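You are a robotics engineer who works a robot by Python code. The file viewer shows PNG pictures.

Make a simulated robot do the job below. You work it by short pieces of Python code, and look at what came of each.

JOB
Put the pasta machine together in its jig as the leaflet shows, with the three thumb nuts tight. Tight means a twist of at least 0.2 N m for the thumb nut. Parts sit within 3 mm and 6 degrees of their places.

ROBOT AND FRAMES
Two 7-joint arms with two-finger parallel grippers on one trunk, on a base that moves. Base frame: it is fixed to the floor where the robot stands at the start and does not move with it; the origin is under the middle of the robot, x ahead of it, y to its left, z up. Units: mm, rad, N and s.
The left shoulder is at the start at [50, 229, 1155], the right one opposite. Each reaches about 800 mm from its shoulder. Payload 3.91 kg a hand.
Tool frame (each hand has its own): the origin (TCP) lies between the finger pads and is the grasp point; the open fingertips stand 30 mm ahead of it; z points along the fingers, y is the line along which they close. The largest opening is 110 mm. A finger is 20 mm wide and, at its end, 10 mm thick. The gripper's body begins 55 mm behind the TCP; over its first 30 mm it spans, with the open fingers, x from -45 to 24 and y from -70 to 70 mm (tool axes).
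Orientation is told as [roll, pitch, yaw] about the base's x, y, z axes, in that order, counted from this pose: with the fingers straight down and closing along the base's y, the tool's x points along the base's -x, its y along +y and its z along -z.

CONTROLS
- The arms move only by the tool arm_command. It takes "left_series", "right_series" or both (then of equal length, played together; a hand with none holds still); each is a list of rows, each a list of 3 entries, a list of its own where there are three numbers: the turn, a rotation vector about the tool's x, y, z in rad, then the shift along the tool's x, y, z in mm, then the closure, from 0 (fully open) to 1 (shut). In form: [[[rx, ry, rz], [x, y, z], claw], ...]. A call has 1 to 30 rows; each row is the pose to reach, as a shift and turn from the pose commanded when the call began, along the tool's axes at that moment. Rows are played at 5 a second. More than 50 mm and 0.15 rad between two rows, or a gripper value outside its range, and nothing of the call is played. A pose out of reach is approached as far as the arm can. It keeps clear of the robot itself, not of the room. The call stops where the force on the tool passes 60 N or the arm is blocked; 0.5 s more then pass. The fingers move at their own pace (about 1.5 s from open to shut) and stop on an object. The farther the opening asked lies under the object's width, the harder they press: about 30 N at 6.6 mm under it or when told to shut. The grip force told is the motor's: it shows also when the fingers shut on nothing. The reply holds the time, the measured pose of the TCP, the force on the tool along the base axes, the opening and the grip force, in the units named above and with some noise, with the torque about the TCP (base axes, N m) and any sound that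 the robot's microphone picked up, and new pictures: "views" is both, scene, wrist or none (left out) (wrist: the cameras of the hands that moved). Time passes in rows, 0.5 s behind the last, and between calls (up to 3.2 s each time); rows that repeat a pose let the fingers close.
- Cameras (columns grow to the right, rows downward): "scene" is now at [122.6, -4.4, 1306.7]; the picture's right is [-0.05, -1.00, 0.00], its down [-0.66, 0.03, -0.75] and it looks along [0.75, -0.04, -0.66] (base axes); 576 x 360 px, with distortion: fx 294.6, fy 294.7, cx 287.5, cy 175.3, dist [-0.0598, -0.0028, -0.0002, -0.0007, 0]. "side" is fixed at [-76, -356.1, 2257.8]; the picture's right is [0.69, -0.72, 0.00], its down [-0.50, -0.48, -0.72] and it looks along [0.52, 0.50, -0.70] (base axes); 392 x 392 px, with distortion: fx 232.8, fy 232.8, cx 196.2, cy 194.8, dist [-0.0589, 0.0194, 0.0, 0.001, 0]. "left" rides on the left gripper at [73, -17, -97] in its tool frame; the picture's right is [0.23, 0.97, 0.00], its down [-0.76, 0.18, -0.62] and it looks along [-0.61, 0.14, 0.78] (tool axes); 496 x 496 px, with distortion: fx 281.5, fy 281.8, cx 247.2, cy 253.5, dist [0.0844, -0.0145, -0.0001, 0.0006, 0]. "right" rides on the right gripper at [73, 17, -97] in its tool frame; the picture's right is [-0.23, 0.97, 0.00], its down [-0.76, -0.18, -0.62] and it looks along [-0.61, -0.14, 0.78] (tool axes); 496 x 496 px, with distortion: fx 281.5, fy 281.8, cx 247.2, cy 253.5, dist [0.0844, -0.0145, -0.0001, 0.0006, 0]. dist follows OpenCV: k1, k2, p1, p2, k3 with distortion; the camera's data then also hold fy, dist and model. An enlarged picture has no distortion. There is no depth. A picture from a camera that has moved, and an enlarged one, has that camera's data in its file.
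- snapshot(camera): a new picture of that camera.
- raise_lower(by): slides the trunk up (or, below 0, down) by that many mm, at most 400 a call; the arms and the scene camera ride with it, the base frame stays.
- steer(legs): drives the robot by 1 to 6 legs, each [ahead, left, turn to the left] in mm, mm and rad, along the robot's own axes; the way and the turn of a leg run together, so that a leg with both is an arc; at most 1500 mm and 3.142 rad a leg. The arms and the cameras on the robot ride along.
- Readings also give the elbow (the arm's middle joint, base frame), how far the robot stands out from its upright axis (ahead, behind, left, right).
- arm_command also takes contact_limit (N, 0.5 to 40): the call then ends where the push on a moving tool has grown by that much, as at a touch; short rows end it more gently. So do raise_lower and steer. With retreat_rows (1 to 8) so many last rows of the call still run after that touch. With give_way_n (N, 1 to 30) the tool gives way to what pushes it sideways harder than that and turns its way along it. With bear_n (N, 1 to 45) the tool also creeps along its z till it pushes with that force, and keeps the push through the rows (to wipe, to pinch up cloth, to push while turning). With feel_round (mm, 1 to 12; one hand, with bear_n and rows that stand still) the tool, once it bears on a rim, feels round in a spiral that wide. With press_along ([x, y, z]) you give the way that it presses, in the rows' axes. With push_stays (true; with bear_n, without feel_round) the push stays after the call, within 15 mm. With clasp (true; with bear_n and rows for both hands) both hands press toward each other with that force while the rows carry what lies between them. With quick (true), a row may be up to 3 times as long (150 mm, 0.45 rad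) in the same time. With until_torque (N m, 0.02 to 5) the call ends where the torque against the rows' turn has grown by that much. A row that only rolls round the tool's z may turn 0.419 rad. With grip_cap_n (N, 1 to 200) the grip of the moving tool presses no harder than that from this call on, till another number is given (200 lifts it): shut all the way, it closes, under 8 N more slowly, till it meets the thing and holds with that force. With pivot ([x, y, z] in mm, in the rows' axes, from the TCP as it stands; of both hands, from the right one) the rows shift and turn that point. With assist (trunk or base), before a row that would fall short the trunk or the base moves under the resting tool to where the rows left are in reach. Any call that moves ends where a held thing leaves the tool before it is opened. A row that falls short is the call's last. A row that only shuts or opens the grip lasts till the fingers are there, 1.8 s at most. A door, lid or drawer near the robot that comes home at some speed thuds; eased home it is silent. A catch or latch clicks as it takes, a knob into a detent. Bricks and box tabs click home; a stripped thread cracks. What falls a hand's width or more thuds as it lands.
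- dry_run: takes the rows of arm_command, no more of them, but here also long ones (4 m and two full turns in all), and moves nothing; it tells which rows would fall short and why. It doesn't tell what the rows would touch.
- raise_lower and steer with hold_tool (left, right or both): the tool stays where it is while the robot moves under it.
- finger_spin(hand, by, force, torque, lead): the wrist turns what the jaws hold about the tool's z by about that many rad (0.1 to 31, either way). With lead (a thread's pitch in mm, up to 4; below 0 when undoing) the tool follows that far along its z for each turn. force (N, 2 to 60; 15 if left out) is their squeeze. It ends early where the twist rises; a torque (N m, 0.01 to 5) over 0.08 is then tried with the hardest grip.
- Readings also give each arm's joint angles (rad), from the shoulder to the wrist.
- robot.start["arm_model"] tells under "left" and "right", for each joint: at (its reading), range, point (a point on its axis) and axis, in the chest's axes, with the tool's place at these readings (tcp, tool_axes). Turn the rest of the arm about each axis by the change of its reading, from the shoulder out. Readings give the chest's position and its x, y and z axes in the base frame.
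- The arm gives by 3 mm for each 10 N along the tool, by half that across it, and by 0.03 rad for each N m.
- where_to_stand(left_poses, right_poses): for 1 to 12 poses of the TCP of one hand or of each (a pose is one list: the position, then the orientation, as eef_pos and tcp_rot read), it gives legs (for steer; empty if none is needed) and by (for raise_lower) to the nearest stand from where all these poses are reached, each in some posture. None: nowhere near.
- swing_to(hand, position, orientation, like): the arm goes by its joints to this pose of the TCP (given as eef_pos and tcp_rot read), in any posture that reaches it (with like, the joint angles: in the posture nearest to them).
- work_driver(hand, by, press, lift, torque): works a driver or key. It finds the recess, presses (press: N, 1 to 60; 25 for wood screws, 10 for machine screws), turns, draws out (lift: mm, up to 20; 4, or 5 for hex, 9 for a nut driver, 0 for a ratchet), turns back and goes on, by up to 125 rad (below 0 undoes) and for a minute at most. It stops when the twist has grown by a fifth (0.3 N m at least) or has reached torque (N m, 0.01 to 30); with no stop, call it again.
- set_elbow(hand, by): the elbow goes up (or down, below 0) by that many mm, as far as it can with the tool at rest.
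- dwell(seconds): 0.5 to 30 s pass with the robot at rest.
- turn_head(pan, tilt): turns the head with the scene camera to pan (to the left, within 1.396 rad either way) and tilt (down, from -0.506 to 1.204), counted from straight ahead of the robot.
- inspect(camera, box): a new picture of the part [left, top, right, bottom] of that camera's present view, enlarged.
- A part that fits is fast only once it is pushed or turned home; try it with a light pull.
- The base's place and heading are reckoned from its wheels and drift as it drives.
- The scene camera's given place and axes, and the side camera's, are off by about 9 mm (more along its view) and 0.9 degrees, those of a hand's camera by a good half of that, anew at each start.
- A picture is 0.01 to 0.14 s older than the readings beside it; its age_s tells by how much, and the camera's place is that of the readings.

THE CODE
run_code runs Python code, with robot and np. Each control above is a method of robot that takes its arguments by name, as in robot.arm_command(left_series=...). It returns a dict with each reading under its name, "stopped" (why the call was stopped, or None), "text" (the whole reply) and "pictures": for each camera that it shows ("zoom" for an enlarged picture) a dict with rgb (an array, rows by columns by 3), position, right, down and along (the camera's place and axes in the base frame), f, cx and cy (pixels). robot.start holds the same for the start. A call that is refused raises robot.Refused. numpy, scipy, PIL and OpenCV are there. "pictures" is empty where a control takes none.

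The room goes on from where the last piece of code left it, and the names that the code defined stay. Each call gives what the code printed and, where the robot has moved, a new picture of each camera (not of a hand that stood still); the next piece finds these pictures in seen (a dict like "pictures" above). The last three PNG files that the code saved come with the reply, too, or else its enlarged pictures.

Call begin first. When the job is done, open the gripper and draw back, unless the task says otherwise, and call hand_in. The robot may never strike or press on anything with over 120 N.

Request:
begin()

```text
The code runs in /workdir/runs/start0.
clock: 0.0
left_eef_pos: [448.4, 178.0, 1017.0]
left_tcp_rot: [0.0, -0.001, -0.002]
left_contact_force: [-0.3, 0.4, 0.3]
left_torque: [-0.01, -0.01, -0.01]
left_grip_width: 110.1
left_gripper_force: 0.0
left_joint angles: [1.705, 0.763, -1.574, 1.826, -1.454, 1.632, -2.075]
left_elbow: [289.5, 428.6, 1186.4]
right_eef_pos: [363.9, -201.8, 1114.1]
right_tcp_rot: [-0.001, 0.001, 0.001]
right_contact_force: [-0.6, 0.4, -0.1]
right_torque: [0.0, 0.0, 0.02]
right_grip_width: 110.2
right_gripper_force: 0.0
right_joint angles: [1.606, 0.864, -1.08, 2.059, -1.288, 2.011, -1.876]
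right_elbow: [263.2, -454.0, 1172.3]
trunk travel left (down, up): [-375.0, 128.0]
robot x, y, heading: [-3.7, -0.7, -0.003]
stands out: [494.0, 295.0, 489.0, 522.0]
chest position: [-0.4, 1.2, 1154.8]
chest axes: [[1.0, 0.0, 0.0], [0.0, 1.0, 0.0], [0.0, 0.0, 1.0]]
head pan, tilt: [-0.047, 0.726]
at 0 s; pictures: scene, right, left, side
```

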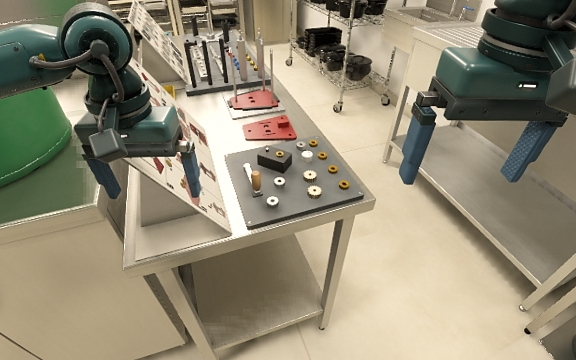

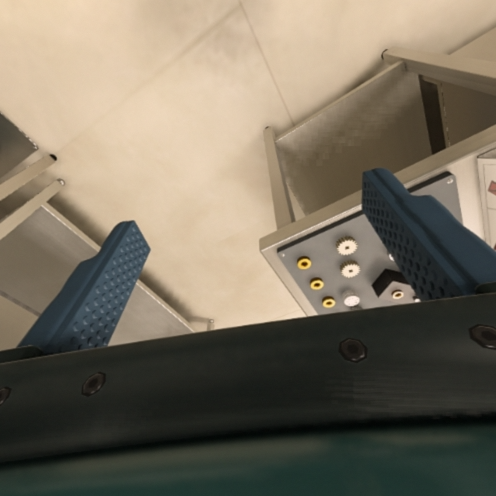

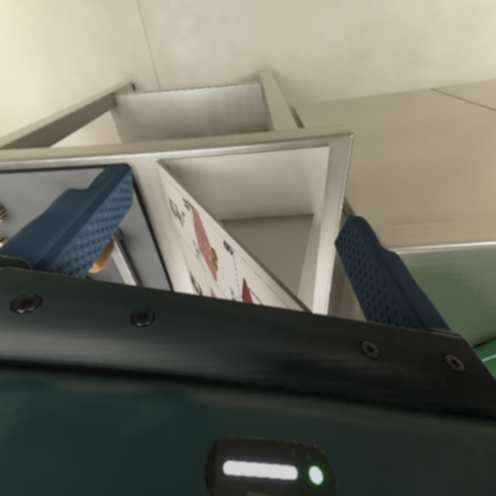

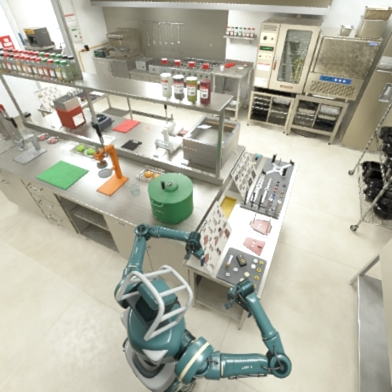

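```python
from PIL import Image
import cv2
def sv(p,name):
    Image.fromarray(p['rgb']).save(name)
r=robot.inspect(camera='side',box=[180,140,310,310]); sv(r['pictures']['zoom'],'a.png')
r=robot.inspect(camera='scene',box=[210,110,390,240]); sv(r['pictures']['zoom'],'b.png')
r=robot.inspect(camera='scene',box=[130,0,310,130]); sv(r['pictures']['zoom'],'c.png')
print(r['text'])
print(robot.start['arm_model'])
print(robot.start.keys())
print({k:v for k,v in r['pictures']['zoom'].items() if k!='rgb'}, r['pictures']['zoom']['rgb'].shape)
```

```text
2.61 times; it has an f, cx and cy of its own
{'left': {'at': [1.70484, 0.76323, -1.57429, 1.82527, -1.45456, 1.63258, -2.07607], 'range': [[-1.15192, 2.96706], [-0.40143, 2.56563], [-2.56563, 2.56563], [0.03491, 2.51327], [-2.86234, 2.86234], [-2.00713, 2.00713], [-3.00197, 3.00197]], 'point': [[50.0, 164.6, 0.0], [50.0, 229.0, 0.0], [116.6, 293.3, 9.0], [285.7, 428.8, 31.7], [349.4, 354.7, 39.9], [448.0, 176.6, 52.6], [448.0, 176.6, -2.4]], 'axis': [[0.0, -1.0, 0.0], [-0.1336, 0.0, 0.991], [-0.7161, -0.6913, -0.0965], [0.1312, 0.0025, -0.9913], [-0.4832, 0.8734, -0.0618], [0.875, 0.4841, 0.0], [-0.0001, 0.0001, 1.0]], 'slides': [False, False, False, False, False, False, False], 'tcp': [448.0, 176.6, -137.4], 'tool_axes': [[-1.0, -0.0001, -0.0001], [-0.0001, 1.0, -0.0001], [0.0001, -0.0001, -1.0]]}, 'right': {'at': [1.6064, 0.86446, -1.08036, 2.05984, -1.28805, 2.00992, -1.87623], 'range': [[-1.15192, 2.96706], [-0.40143, 2.56563], [-2.56563, 2.56563], [0.03491, 2.51327], [-2.86234, 2.86234], [-2.00713, 2.00713], [-3.00197, 3.00197]], 'point': [[50.0, -164.6, 0.0], [50.0, -229.0, 0.0], [110.3, -299.8, 2.1], [264.1, -453.4, 17.1], [307.9, -378.6, 63.0], [363.5, -202.6, 149.8], [363.6, -202.6, 94.8]], 'axis': [[0.0, -1.0, 0.0],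 [0.0356, 0.0, -0.9994], [0.6486, -0.7608, 0.0231], [-0.3895, -0.3057, 0.8688], [0.2726, 0.8628, 0.4258], [-0.9535, 0.3014, -0.0002], [0.0004, 0.0006, -1.0]], 'slides': [False, False, False, False, False, False, False], 'tcp': [363.6, -202.5, -40.2], 'tool_axes': [[-1.0, 0.0007, -0.0004], [0.0007, 1.0, 0.0006], [0.0004, 0.0006, -1.0]]}}
dict_keys(['stopped', 'text', 'clock', 'left_eef_pos', 'left_tcp_rot', 'left_contact_force', 'left_torque', 'left_grip_width', 'left_gripper_force', 'left_joint angles', 'left_elbow', 'right_eef_pos', 'right_tcp_rot', 'right_contact_force', 'right_torque', 'right_grip_width', 'right_gripper_force', 'right_joint angles', 'right_elbow', 'trunk travel left (down, up)', 'robot x, y, heading', 'stands out', 'chest position', 'chest axes', 'head pan, tilt', 'pictures', 'arm_model'])
{'position': array([ 122.6,   -4.4, 1306.7]), 'right': array([-0.0473, -0.9989,  0.    ]), 'down': array([-0.6636,  0.0314, -0.7474]), 'along': array([ 0.7466, -0.0354, -0.6644]), 'f': 767.7, 'cx': 471.7, 'cy': 476.5, 'age_s': 0.071} (358, 576, 3)
at 0 s; pictures: a.png, b.png, c.png
```

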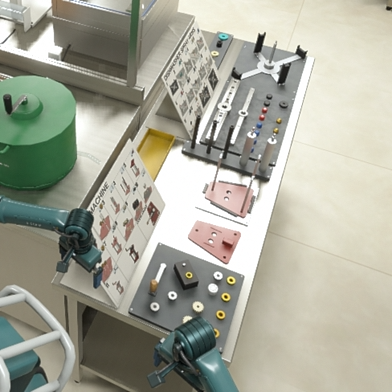

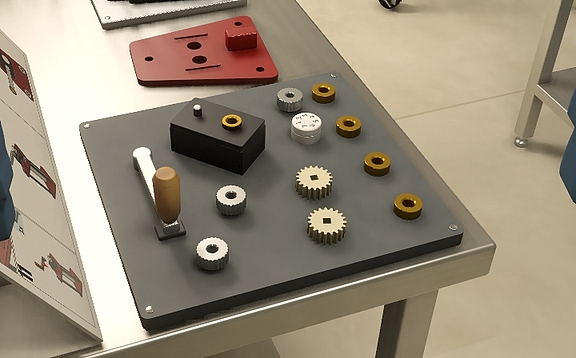

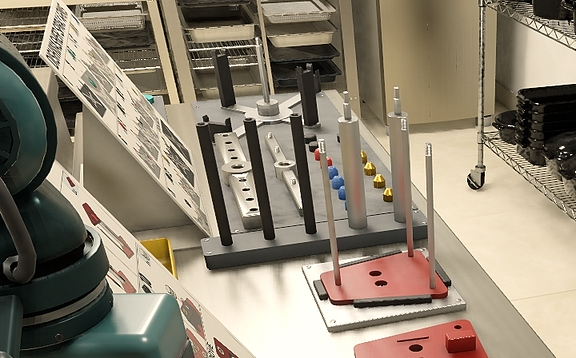

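```python
S=robot.start['pictures']
for k,p in S.items(): print(k,{a:b for a,b in p.items() if a!='rgb'})
def ray(p,u,v):
    f=p['f']; fy=p.get('fy',f)
    if 'dist' in p and p['dist'] is not None:
        K=np.array([[f,0,p['cx']],[0,fy,p['cy']],[0,0,1.]])
        x,y=cv2.undistortPoints(np.array([[[u,v]]],float),K,np.array(p['dist'],float))[0,0]
    else:
        x=(u-p['cx'])/f; y=(v-p['cy'])/fy
    d=np.array(p['right'])*x+np.array(p['down'])*y+np.array(p['along'])
    return np.array(p['position'],float), d/np.linalg.norm(d)
def onz(p,u,v,z):
    o,d=ray(p,u,v); return o+d*(z-o[2])/d[2]
def proj(p,X):
    X=np.array(X,float)-np.array(p['position'])
    c=np.array([X@np.array(p['right']),X@np.array(p['down']),X@np.array(p['along'])])
    x,y=c[0]/c[2],c[1]/c[2]
    if 'dist' in p and p['dist'] is not None:
        k1,k2,p1,p2,k3=p['dist']; r2=x*x+y*y; s=1+k1*r2+k2*r2*r2+k3*r2**3
        x,y=x*s+2*p1*x*y+p2*(r2+2*x*x), y*s+p1*(r2+2*y*y)+2*p2*x*y
    return np.array([p['f']*x+p['cx'],p.get('fy',p['f'])*y+p['cy']])
def tri(rs):
    A=np.zeros((3,3));b=np.zeros(3)
    for o,d in rs:
        M=np.eye(3)-np.outer(d,d);A+=M;b+=M@o
    X=np.linalg.solve(A,b)
    return X,[float(np.linalg.norm(np.cross(X-o,d))) for o,d in rs]
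sc,sd,rr,ll=S['scene'],S['side'],S['right'],S['left']
print(tri([ray(sc,375,198),ray(rr,259,239),ray(sd,257,300)]))
print(tri([ray(sc,375,198),ray(rr,259,239)]))
print(tri([ray(sc,123,267),ray(ll,353,133)]))
print(tri([ray(sc,344,184),ray(rr,304,263)]))
```

```text
scene {'position': array([ 122.6,   -4.4, 1306.7]), 'right': array([-0.0473, -0.9989,  0.    ]), 'down': array([-0.6636,  0.0314, -0.7474]), 'along': array([ 0.7466, -0.0354, -0.6644]), 'f': 294.6, 'cx': 287.5, 'cy': 175.3, 'fy': 294.7, 'dist': array([-0.0598, -0.0028, -0.0002, -0.0007,  0.    ]), 'model': 'radial', 'age_s': 0.071}
right {'position': array([ 290.8, -185.5, 1212.6]), 'right': array([ 2.276e-01,  9.738e-01, -5.000e-04]), 'down': array([ 0.7618, -0.1778,  0.6229]), 'along': array([ 0.6064, -0.1421, -0.7823]), 'f': 281.5, 'cx': 247.2, 'cy': 253.5, 'fy': 281.8, 'dist': array([ 0.0844, -0.0145, -0.0001,  0.0006,  0.    ]), 'model': 'radial', 'age_s': 0.098}
left {'position': array([ 375. ,  158.4, 1114.4]), 'right': array([-2.271e-01,  9.739e-01, -8.000e-04]), 'down': array([0.7624, 0.1782, 0.6221]), 'along': array([ 0.606 ,  0.1407, -0.7829]), 'f': 281.5, 'cx': 247.2, 'cy': 253.5, 'fy': 281.8, 'dist': array([ 0.0844, -0.0145, -0.0001,  0.0006,  0.    ]), 'model': 'radial', 'age_s': 0.089}
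side {'position': array([ -76. , -356.1, 2257.8]), 'right': array([ 0.6932, -0.7207,  0.    ]), 'down': array([-0.5016, -0.4825, -0.7181]), 'along': array([ 0.5175,  0.4978, -0.696 ]), 'f': 232.8, 'cx': 196.2, 'cy': 194.8, 'fy': 232.8, 'dist': array([-0.0589,  0.0194,  0.    ,  0.001 ,  0.    ]), 'model': 'radial', 'age_s': 0.097}
(array([ 588.75357275, -233.30818166,  804.83643662]), [5.092857988695508, 7.567988399645049, 2.811266153181827])
(array([ 570.97717059, -227.10152   ,  824.71968896]), [5.150857821262054, 5.150857821262073])
(array([431.95849411, 287.94448172, 811.96256605]), [6.89938545389516, 6.899385453895113])
(array([ 629.4690403 , -162.52612845,  826.80367739]), [3.6597767026709978, 3.659776702670823])
at 0 s; pictures: none, as the robot has not moved
```

```python
np.set_printoptions(precision=1,suppress=True)
z=810
for n,uv in dict(c_near_R=(375,198),c_near_L=(123,267),edge_far=(272,75),tray1=(247,225),tray2=(365,196),tray3=(323,134),tray4=(224,156),plate=(270,128),jig=(253,102),rack=(228,88),leaf_a=(232,234)).items():
    print(n,onz(sc,*uv,z))
for n,uv in dict(c_near_R=(257,300),c_near_L=(197,234+0),farR=(284,159),farL=(238,143),rack2=(468,300),cart=(359,275)).items():
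    print(n,onz(sd,*uv,z))
r=robot.turn_head(pan=-0.8,tilt=0.75); sv(r['pictures']['scene'],'a.png')
r=robot.turn_head(pan=-1.39,tilt=0.8); sv(r['pictures']['scene'],'b.png')
r=robot.inspect(camera='side',box=[160,120,392,392]); sv(r['pictures']['zoom'],'c.png')
```

```text
c_near_R [ 590.9 -232.4  810. ]
c_near_L [431.5 296.3 810. ]
edge_far [1310.7    3.7  810. ]
tray1 [525.1  63.2 810. ]
tray2 [ 598.6 -210.3  810. ]
tray3 [ 863.1 -146.9  810. ]
tray4 [768.7 139.6 810. ]
plate [903.9  12.9 810. ]
jig [1077.    72.7  810. ]
rack [1196.5  173.9  810. ]
leaf_a [502.6  93.1 810. ]
c_near_R [ 589.1 -235.   810. ]
c_near_L [695.2 377.4 810. ]
farR [2051.1  383.4  810. ]
farL [1964.  930.  810.]
rack2 [ 1497.2 -1204.7   810. ]
cart [1200.5 -647.8  810. ]
at 3 s; pictures: scene, side, a.png, b.png, c.png
```

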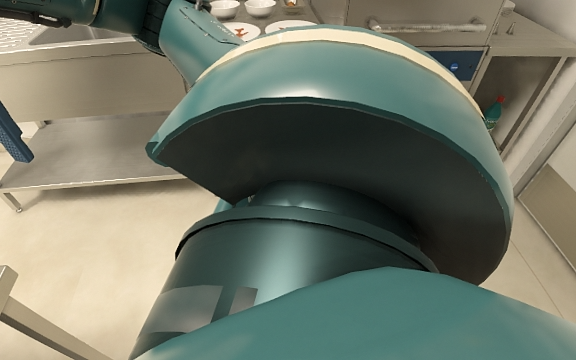

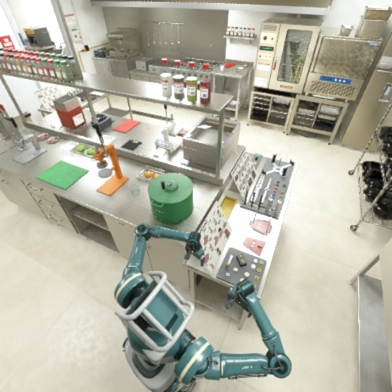

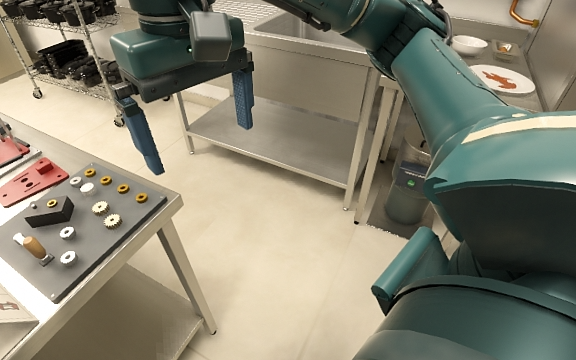

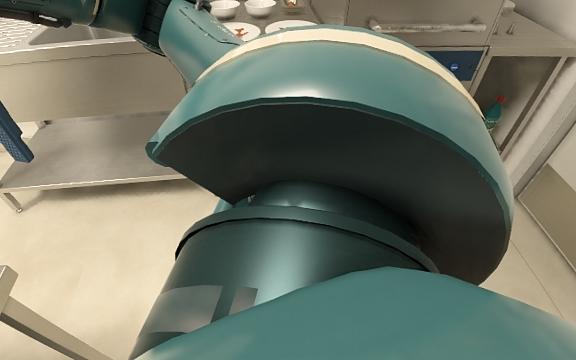

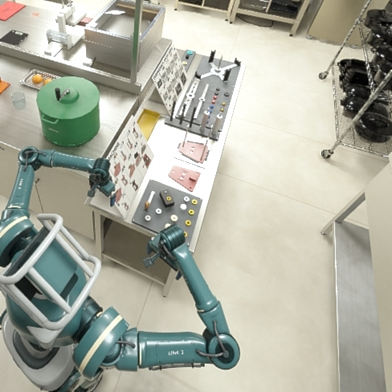

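```python
r=robot.turn_head(pan=-0.8,tilt=0.75); p=r['pictures']['scene']
for uv in [(192,152),(345,209),(357,223),(213,331),(119,124),(38,96),(405,238)]: print(uv,onz(p,*uv,0))
for uv in [(387,104),(336,110),(289,64),(524,309),(527,331),(322,328)]: print(uv,onz(sc,*uv,0))
print(onz(sd,*(357,286),0), onz(sd,*(240,326),0))
r=robot.turn_head(pan=0,tilt=0.7); p=r['pictures']['scene']
r=robot.inspect(camera='scene',box=[200,0,400,125]); sv(r['pictures']['zoom'],'c.png')
```

```text
(192, 152) [1731.  -774.4    0. ]
(345, 209) [  630.  -1100.2     0. ]
(357, 223) [  520.9 -1063.4     0. ]
(213, 331) [ 625.7 -165.9    0. ]
(119, 124) [2495.1 -555.     0. ]
(38, 96) [3642.6 -184.2    0. ]
(405, 238) [  275.4 -1158.      0. ]
(387, 104) [ 2545.  -1047.2     0. ]
(336, 110) [2448.7 -549.3    0. ]
(289, 64) [3561.  -185.4    0. ]
(524, 309) [  613.  -1119.7     0. ]
(527, 331) [  516.3 -1073.9     0. ]
(322, 328) [ 604.8 -174.9    0. ]
[1774.2 -835.3    0. ] [ 661.6 -187.4    0. ]
at 6 s; pictures: scene, side, c.png
```

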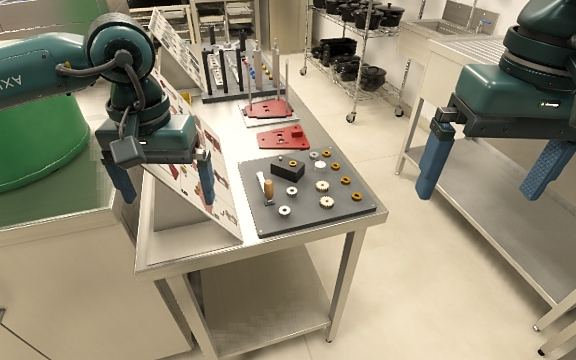

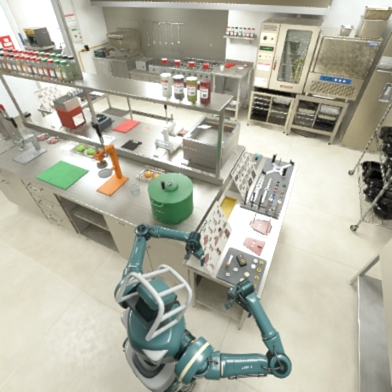

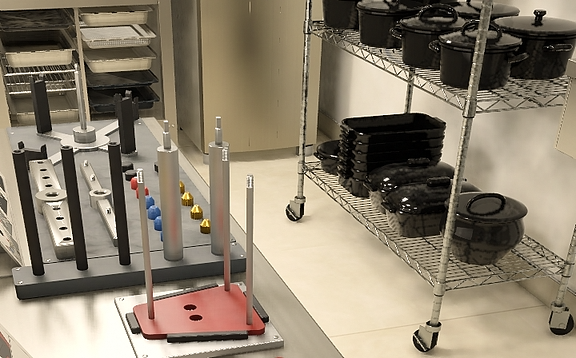

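```python
from scipy.spatial.transform import Rotation as Rot
R0=np.diag([-1.,1,-1])
def rpy2R(rpy): return Rot.from_euler('xyz',rpy).as_matrix()@R0
def R2rpy(R): return Rot.from_matrix(R@R0.T).as_euler('xyz')
ST={'r':robot.start}
GR={'left':0.0,'right':0.0}
def upd(r):
    if 'left_eef_pos' in r or 'right_eef_pos' in r:
        d=dict(ST['r']); d.update(r); ST['r']=d
    return r
def pose(h):
    r=ST['r']; return np.array(r[h+'_eef_pos'],float), rpy2R(r[h+'_tcp_rot'])
def rows_to(h,P,R=None,g=None,step=40,astep=0.13,minrows=1):
    p0,Rc=pose(h)
    if R is None: R=Rc
    if P is None: P=p0
    if g is None: g=GR[h]
    dp=Rc.T@(np.array(P,float)-p0); rv=Rot.from_matrix(Rc.T@R).as_rotvec()
    n=int(max(minrows,np.ceil(np.linalg.norm(dp)/step),np.ceil(np.linalg.norm(rv)/astep)))
    return [[(rv*(i+1)/n).tolist(),(dp*(i+1)/n).tolist(),float(g)] for i in range(n)]
def show(h,r=None):
    r=r or ST['r']
    print(h,'pos',np.round(r[h+'_eef_pos'],1),'rot',[round(x,3) for x in r[h+'_tcp_rot']],'F',r[h+'_contact_force'],'T',r[h+'_torque'],'w',r[h+'_grip_width'],'gf',r[h+'_gripper_force'],'stop',r.get('stopped'))
def move(h,P=None,R=None,g=None,step=40,astep=0.13,hold=0,minrows=1,quiet=False,**kw):
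    rows=rows_to(h,P,R,g,step,astep,minrows)
    rows+= [rows[-1]]*hold
    if len(rows)>30: raise Exception('too many rows %d'%len(rows))
    r=upd(robot.arm_command(**{h+'_series':rows},**kw))
    if g is not None: GR[h]=g
    if not quiet: show(h,r)
    return r
upd(robot.dwell(seconds=0.5))
r=move('left',[364,200,1120])
print(r['text'])
r=upd(robot.raise_lower(by=100))
print(r['text'])
r=robot.inspect(camera='side',box=[90,262,220,392]); sv(r['pictures']['zoom'],'c.png')
```

```text
left pos [ 363.5  198.8 1119.7] rot [0.0, -0.003, -0.002] F [-0.6, -0.5, 0.0] T [0.01, 0.03, -0.03] w 110.1 gf 0.0 stop None
clock: 7.7
left_eef_pos: [363.5, 198.8, 1119.7]
left_tcp_rot: [0.0, -0.003, -0.002]
left_contact_force: [-0.6, -0.5, 0.0]
left_torque: [0.01, 0.03, -0.03]
left_grip_width: 110.1
left_gripper_force: 0.0
left_joint angles: [1.894, 0.908, -1.408, 2.051, -1.19, 1.838, -1.929]
left_elbow: [244.1, 464.3, 1226.0]
right_eef_pos: [364.1, -201.8, 1114.0]
right_tcp_rot: [-0.001, 0.001, 0.001]
right_contact_force: [0.3, -0.4, 0.6]
right_torque: [0.03, 0.02, 0.04]
right_grip_width: 110.2
right_gripper_force: 0.0
right_joint angles: [1.606, 0.864, -1.08, 2.059, -1.288, 2.011, -1.876]
right_elbow: [263.2, -454.0, 1172.3]
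left joints allow a turn about the tool's z of: [1.047, -5.236]
trunk travel left (down, up): [-375.0, 128.0]
robot x, y, heading: [-3.7, -0.7, -0.003]
stands out: [409.0, 295.0, 524.0, 522.0]
chest position: [-0.2, 1.2, 1154.8]
chest axes: [[1.0, 0.0, -0.0002], [0.0, 1.0, 0.0], [0.0002, 0.0, 1.0]]
head pan, tilt: [0.0, 0.7]
clock: 9.5
left_eef_pos: [363.5, 199.4, 1220.3]
left_tcp_rot: [0.0, -0.001, -0.002]
left_contact_force: [0.7, -0.7, -0.5]
left_torque: [0.04, 0.06, 0.0]
left_grip_width: 110.1
left_gripper_force: 0.0
left_joint angles: [1.911, 0.906, -1.424, 2.046, -1.182, 1.833, -1.934]
left_elbow: [244.2, 463.4, 1322.6]
right_eef_pos: [362.9, -202.7, 1214.3]
right_tcp_rot: [-0.001, 0.001, 0.001]
right_contact_force: [0.1, 0.1, 0.2]
right_torque: [0.0, 0.0, 0.01]
right_grip_width: 110.2
right_gripper_force: 0.0
right_joint angles: [1.609, 0.864, -1.079, 2.058, -1.285, 2.014, -1.876]
right_elbow: [263.4, -454.3, 1269.6]
trunk travel left (down, up): [-475.0, 28.0]
robot x, y, heading: [-3.7, -0.7, -0.003]
stands out: [409.0, 295.0, 523.0, 522.0]
chest position: [0.4, -0.1, 1252.7]
chest axes: [[1.0, 0.0, -0.0002], [0.0, 1.0, 0.0], [0.0002, 0.0, 1.0]]
head pan, tilt: [0.0, 0.7]
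at 9 s; pictures: scene, right, left, side, c.png
```

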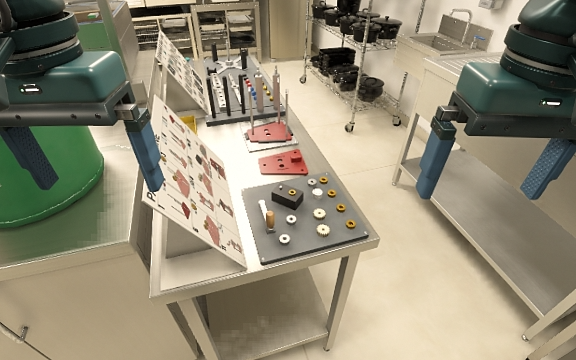

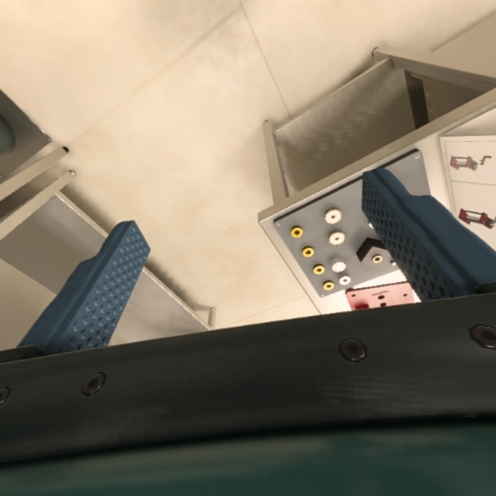

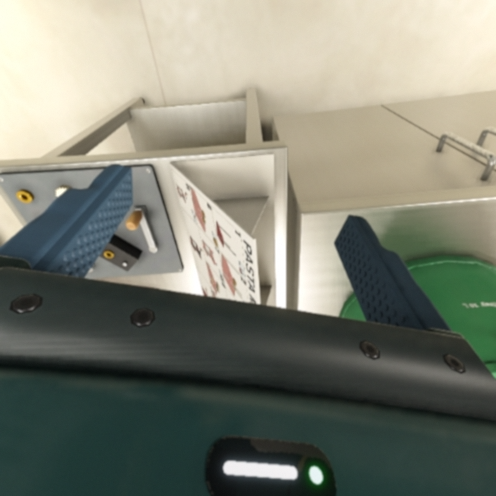

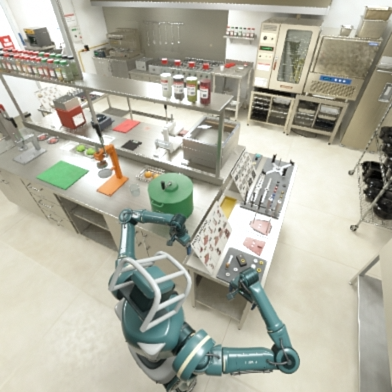

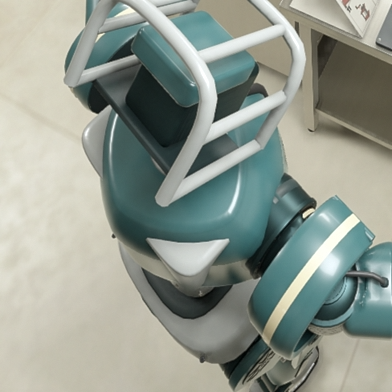

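```python
r=upd(robot.steer(legs=[[60,-400,0]])); print(r['stopped'],r['robot x, y, heading'])
r=upd(robot.turn_head(pan=-0.9,tilt=0.6)); sv(r['pictures']['scene'],'a.png')
r=upd(robot.turn_head(pan=0,tilt=1.2)); sv(r['pictures']['scene'],'b.png')
```

```text
None [65.5, -403.4, 0.004]
at 17 s; pictures: scene, right, left, side, a.png, b.png
```

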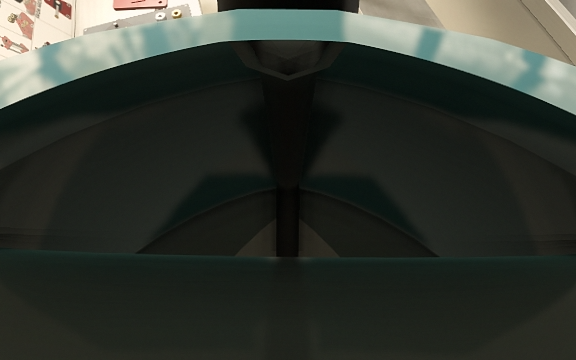

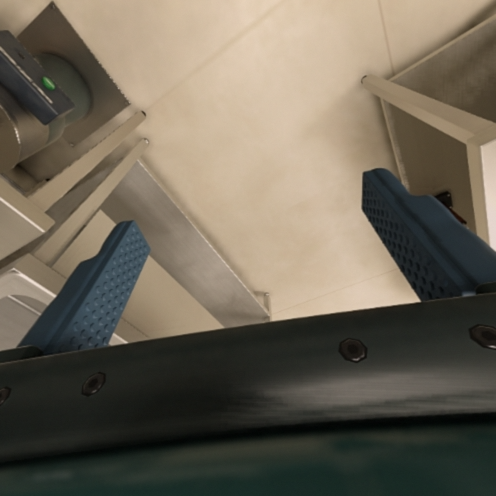

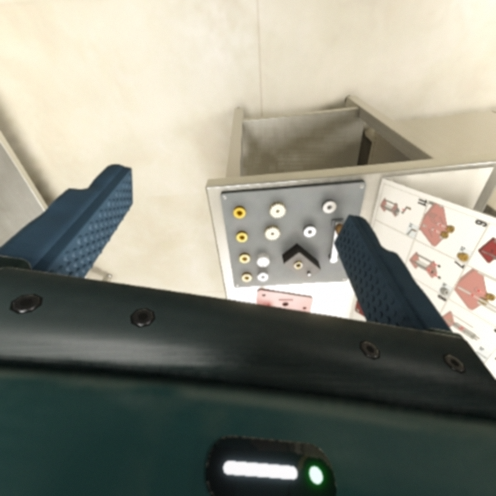

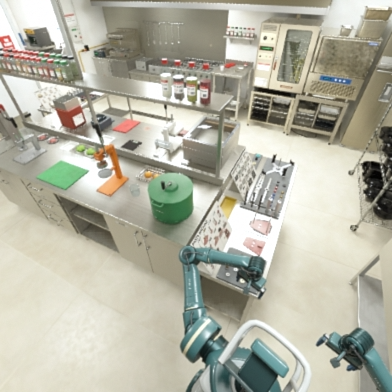

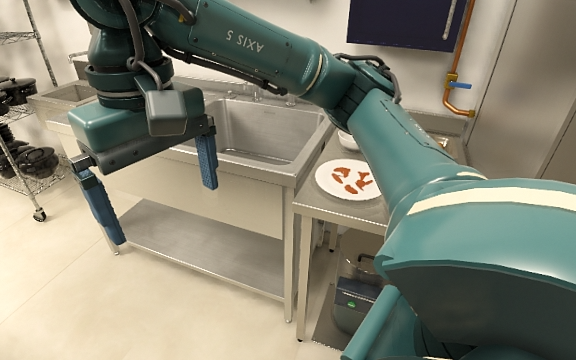

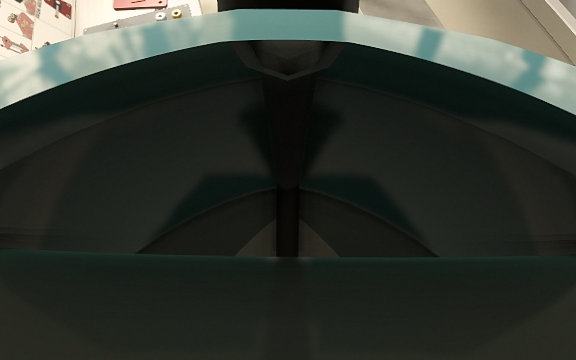

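```python
upd(robot.turn_head(pan=-0.6,tilt=0.7))
r=upd(robot.steer(legs=[[0,0,1.862],[-300,0,0]])); print(r['stopped'],r['robot x, y, heading'],r['stands out'])
TH=0.295
U=np.array([np.cos(TH),np.sin(TH),0]);N=np.array([-np.sin(TH),np.cos(TH),0])
x,y,hd=r['robot x, y, heading'];print('u,n',x*U[0]+y*U[1],x*N[0]+y*N[1])
r=robot.inspect(camera='side',box=[220,220,392,392]); sv(r['pictures']['zoom'],'c.png')
```

```text
None [145.8, -683.4, 1.861] [408.0, 295.0, 523.0, 522.0]
u,n -59.18986122409359 -696.2684542102079
at 25 s; pictures: scene, right, left, side, c.png
```

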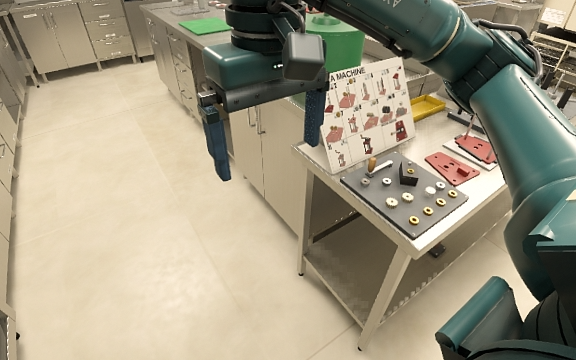

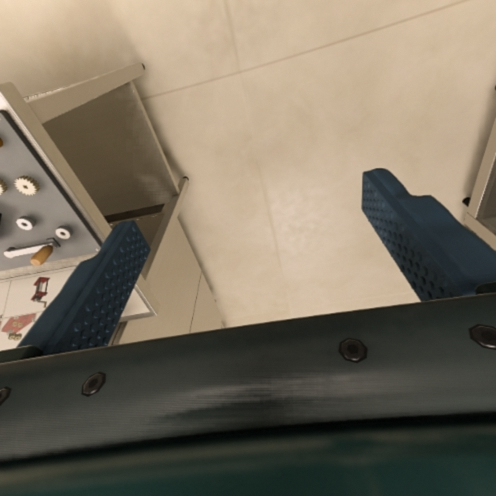

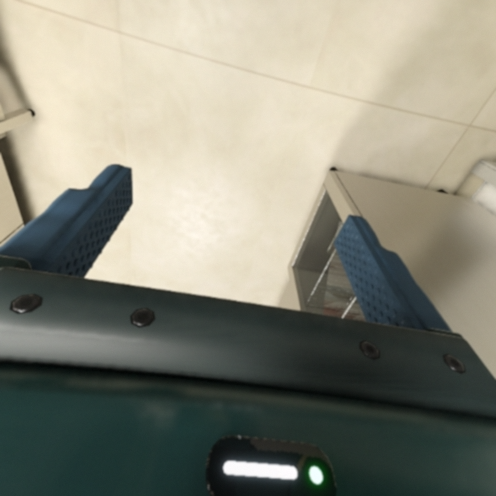

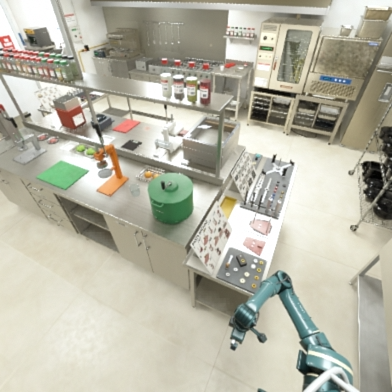

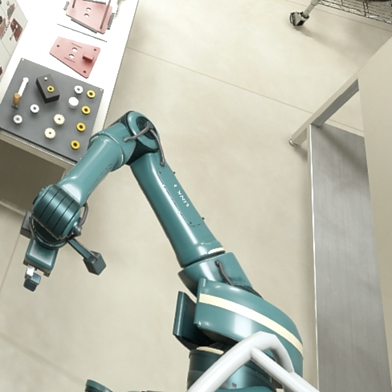

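```python
def un(P): return np.array([P@U,P@N,P[2]])
def xyz(u,n,z): return U*u+N*n+np.array([0,0,z])
p=seen['scene']
print(un(onz(p,416,256,810)),un(onz(p,291,147,810)),un(onz(p,360,349,0)),un(onz(p,301,274,0)))
p0,Rl=pose('left')
Rn=Rl@Rot.from_rotvec([0,0.9,0]).as_matrix()
print(Rl[:,2],Rn[:,2]@N)
print(robot.dry_run(left_series=rows_to('left',p0,Rn))['text'])
```

```text
[ 479.6 -437.1  810. ] [499.3 107.3 810. ] [ 528.9 -388.4    0. ] [541.6  64.2   0. ]
[ 0.  0. -1.] -0.7826660035209946
every row is in reach
at 25 s; pictures: scene, side
```

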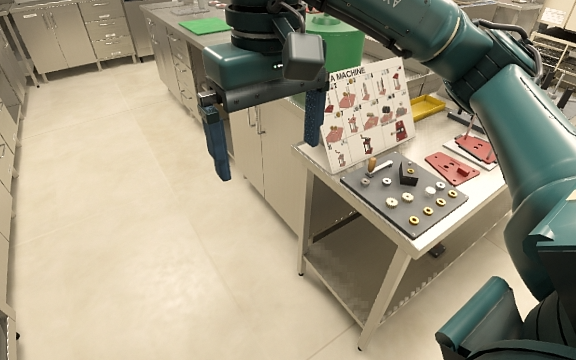

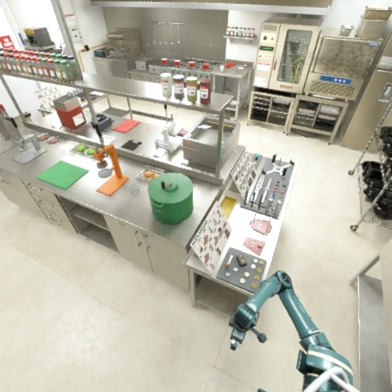

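```python
r=move('left',p0,Rn)
r=move('right',None,pose('right')[1]@Rot.from_rotvec([0,0.9,0]).as_matrix())
```

```text
left pos [-146.5 -393.5 1220.4] rot [0.002, 0.9, 1.856] F [-1.0, -1.2, -1.0] T [0.01, -0.03, -0.02] w 110.1 gf 0.0 stop None
right pos [ 235.8 -281.5 1215.9] rot [0.006, 0.899, 1.859] F [-0.1, -0.1, 0.2] T [0.02, 0.03, -0.02] w 110.2 gf 0.0 stop None
at 29 s; pictures: scene, right, left, side
```

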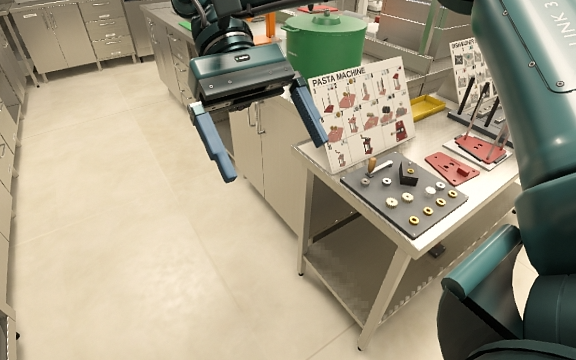

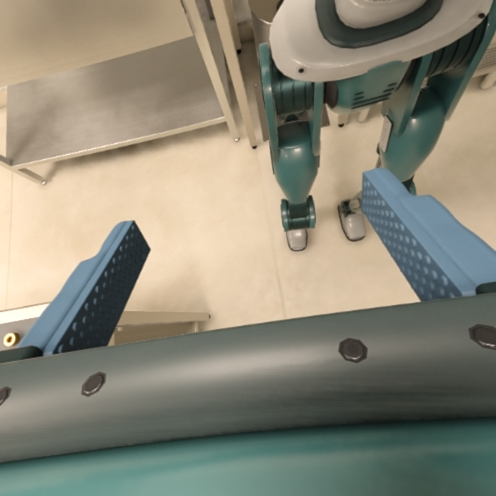

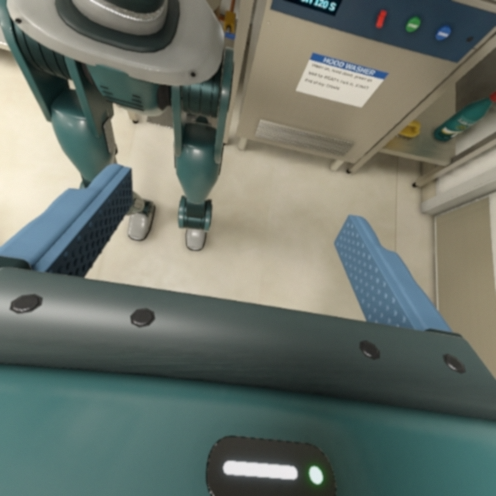

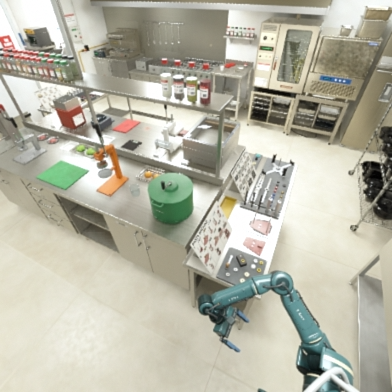

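```python
p=seen['right']
for uv in [(297,250),(237,140),(254,147),(210,316),(44,183)]: print(uv,un(onz(p,*uv,0)))
print(ST['r']['stands out'],ST['r']['robot x, y, heading'])
def Rdown(yaw): return rpy2R([0,0,yaw])
move('left',None,Rdown(1.861));move('right',None,Rdown(1.861))
```

```text
(297, 250) [  73.6 -602.7    0. ]
(237, 140) [  271.9 -1255.7     0. ]
(254, 147) [  189.  -1191.2     0. ]
(210, 316) [ 537.  -364.8    0. ]
(44, 183) [ 1412.7 -1266.4     0. ]
[569.0, 295.0, 453.0, 458.0] [145.9, -683.8, 1.861]
left pos [-146.9 -393.2 1220.4] rot [-0.005, 0.002, 1.86] F [-0.2, -0.5, -0.7] T [0.0, 0.02, 0.04] w 110.1 gf 0.0 stop None
right pos [ 236.5 -281.5 1213.5] rot [0.004, 0.002, 1.861] F [-0.7, -0.8, 0.2] T [-0.01, 0.0, 0.02] w 110.2 gf 0.0 stop None
at 33 s; pictures: scene, right, left, side
```

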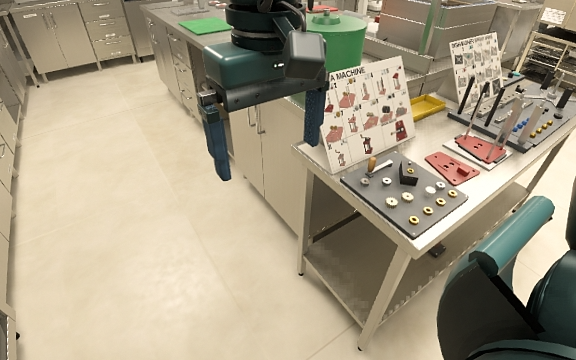

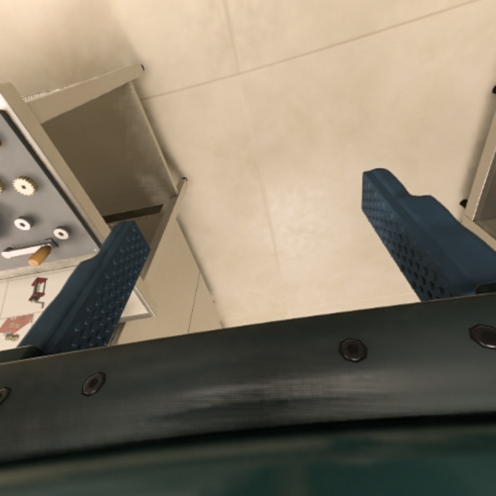

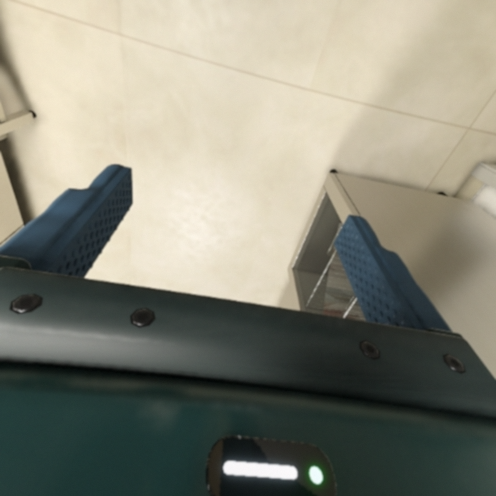

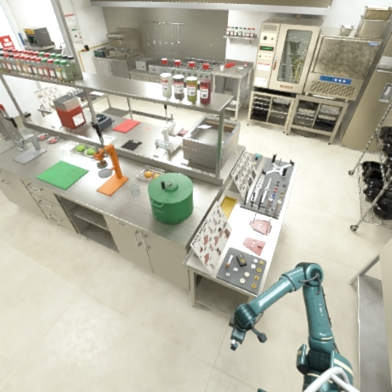

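```python
upd(robot.turn_head(pan=0,tilt=0.65))
r=upd(robot.steer(legs=[[-85,0,0],[0,-500,0]])); print(r['stopped'],r['robot x, y, heading'],r['stands out'])
x,y,hd=r['robot x, y, heading'];print(un(np.array([x,y,0])))
```

```text
None [644.3, -631.3, 1.855] [412.0, 295.0, 513.0, 518.0]
[ 432.9 -791.4    0. ]
at 39 s; pictures: scene, right, left, side
```

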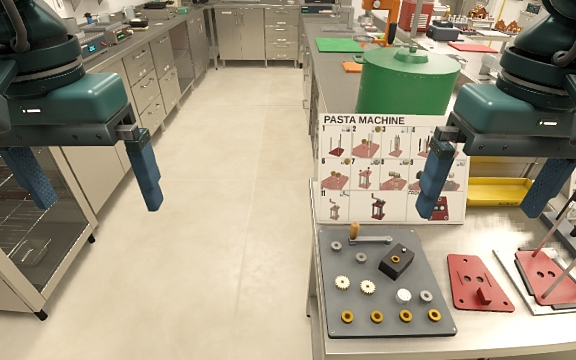

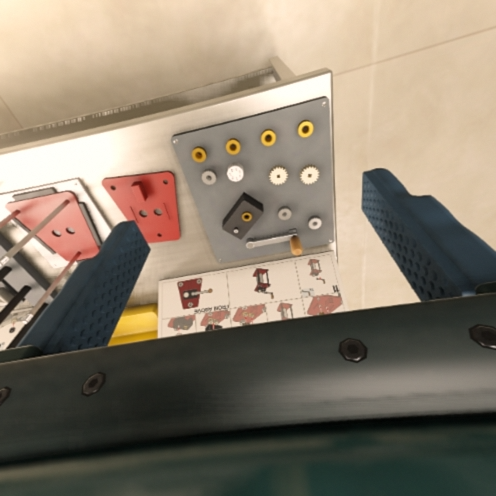

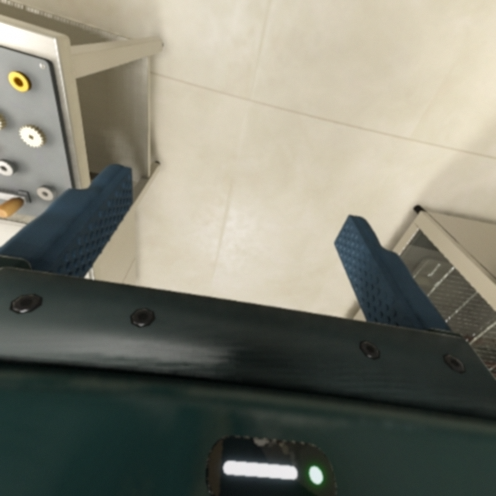

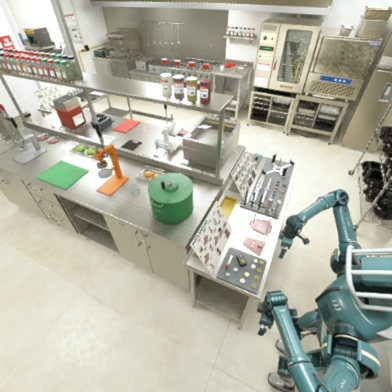

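```python
r=upd(robot.steer(legs=[[0,-300,0]])); print(r['stopped'],r['robot x, y, heading'],r['stands out'])
x,y,hd=r['robot x, y, heading'];print(un(np.array([x,y,0])))
r=robot.inspect(camera='scene',box=[190,108,380,228]); sv(r['pictures']['zoom'],'c.png')
```

```text
None [934.8, -544.3, 1.858] [412.0, 295.0, 513.0, 519.0]
[ 736.2 -792.6    0. ]
at 43 s; pictures: scene, right, left, side, c.png
```

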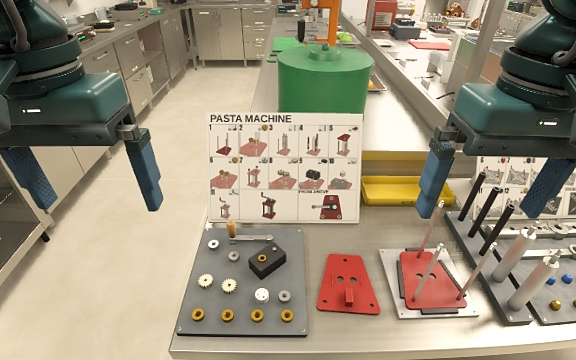

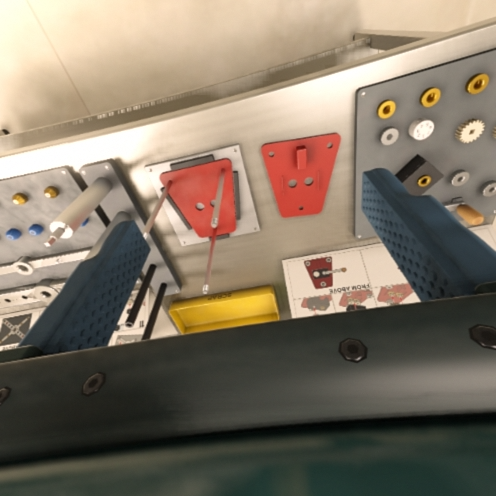

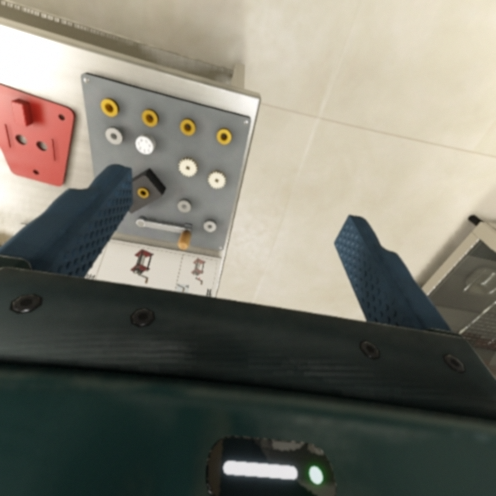

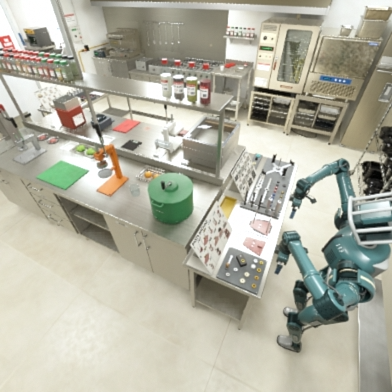

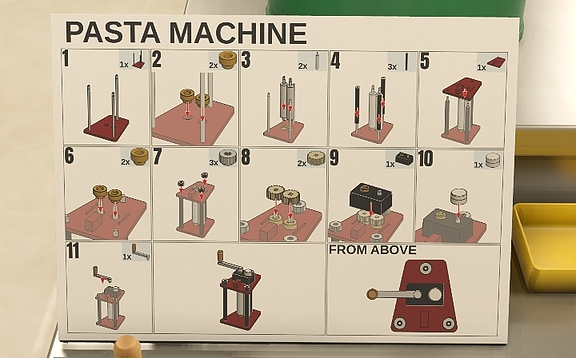

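```python
def zoom(cam,box,name=None):
    p=robot.inspect(camera=cam,box=[int(b) for b in box])['pictures']['zoom']
    if name: sv(p,name)
    return p
def up(a,k): return cv2.resize(a,None,fx=k,fy=k,interpolation=cv2.INTER_CUBIC)
for i,b in enumerate([[205,120,301,190],[268,120,364,190],[205,170,301,226]]):
    p=zoom('scene',b); Image.fromarray(up(p['rgb'],2)).save('abc'[i]+'.png')
```

```text
at 43 s; pictures: a.png, b.png, c.png
```

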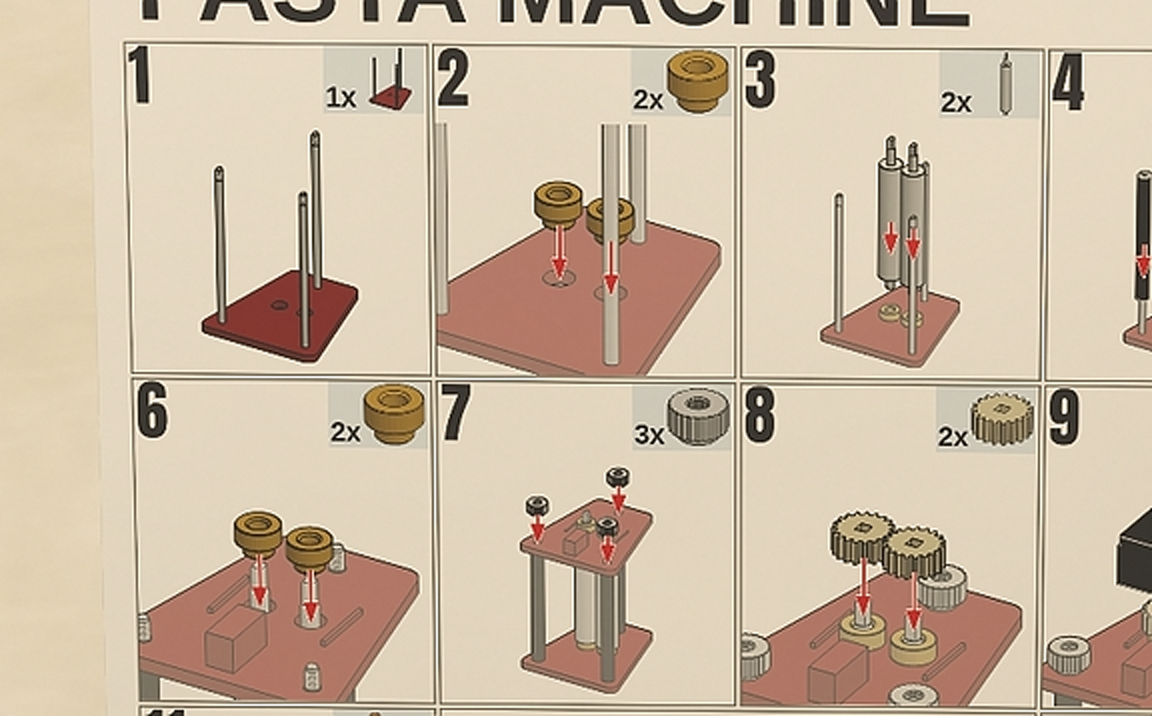

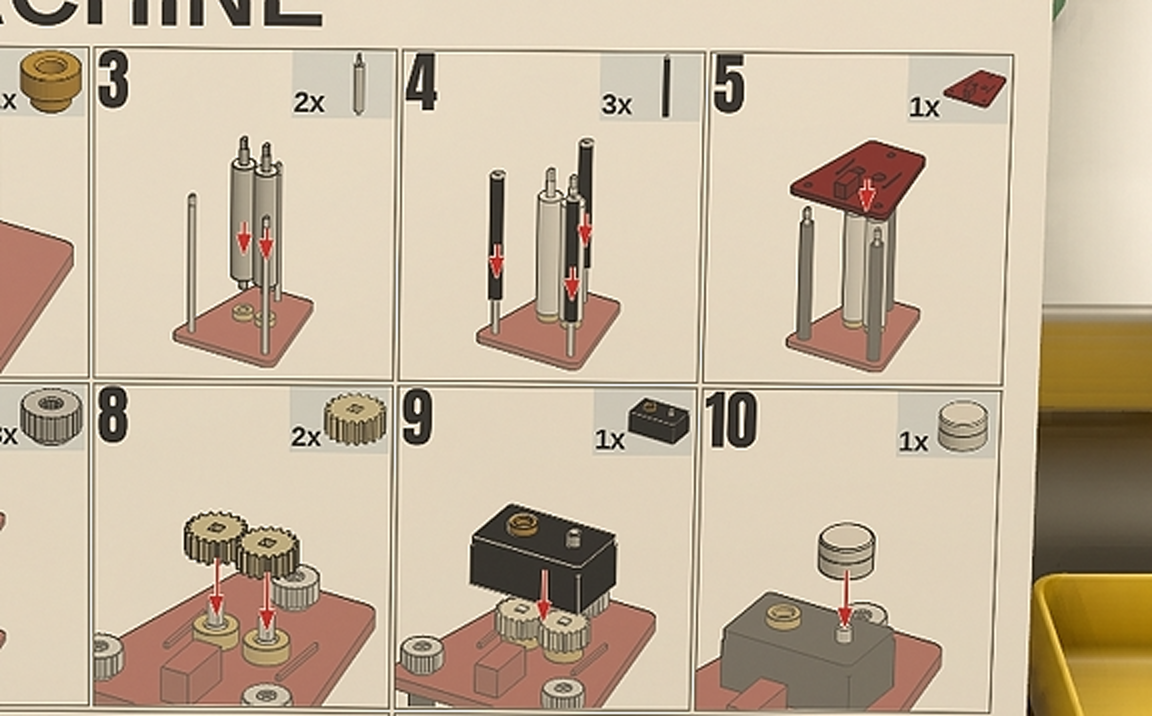

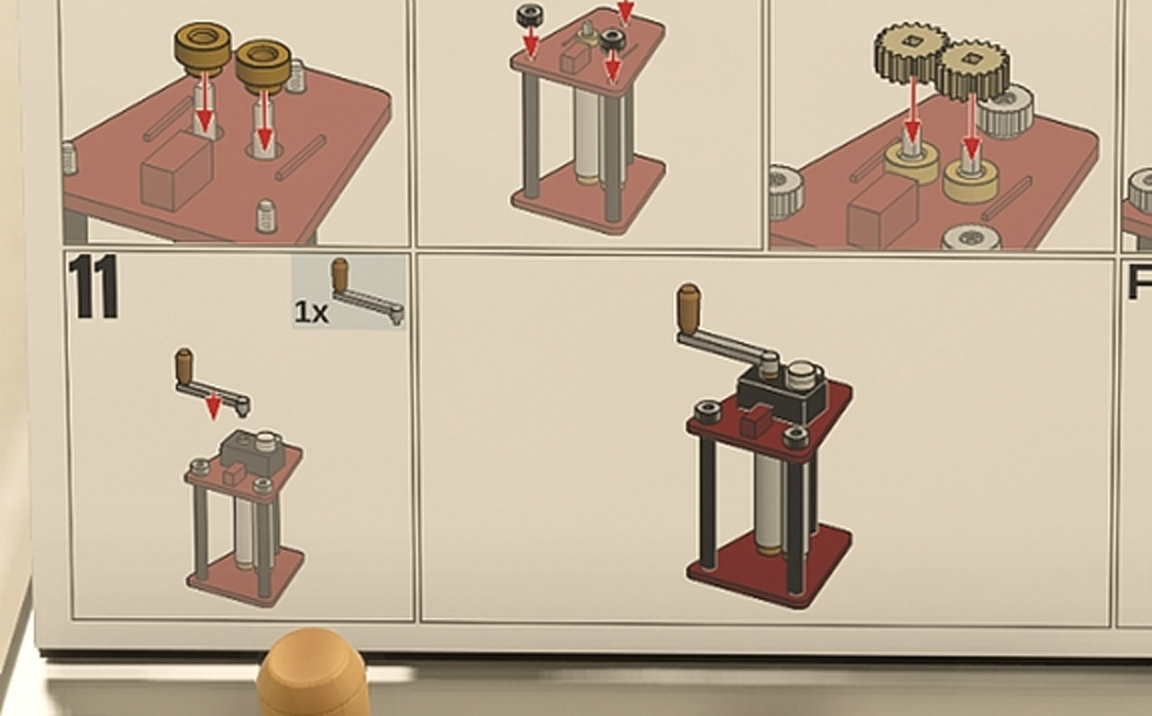

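```python
for i,b in enumerate([[295,185,365,226],[170,215,320,345],[360,180,576,330]]):
    p=zoom('scene',b); Image.fromarray(up(p['rgb'],2)).save('abc'[i]+'.png')
```

```text
at 43 s; pictures: a.png, b.png, c.png
```

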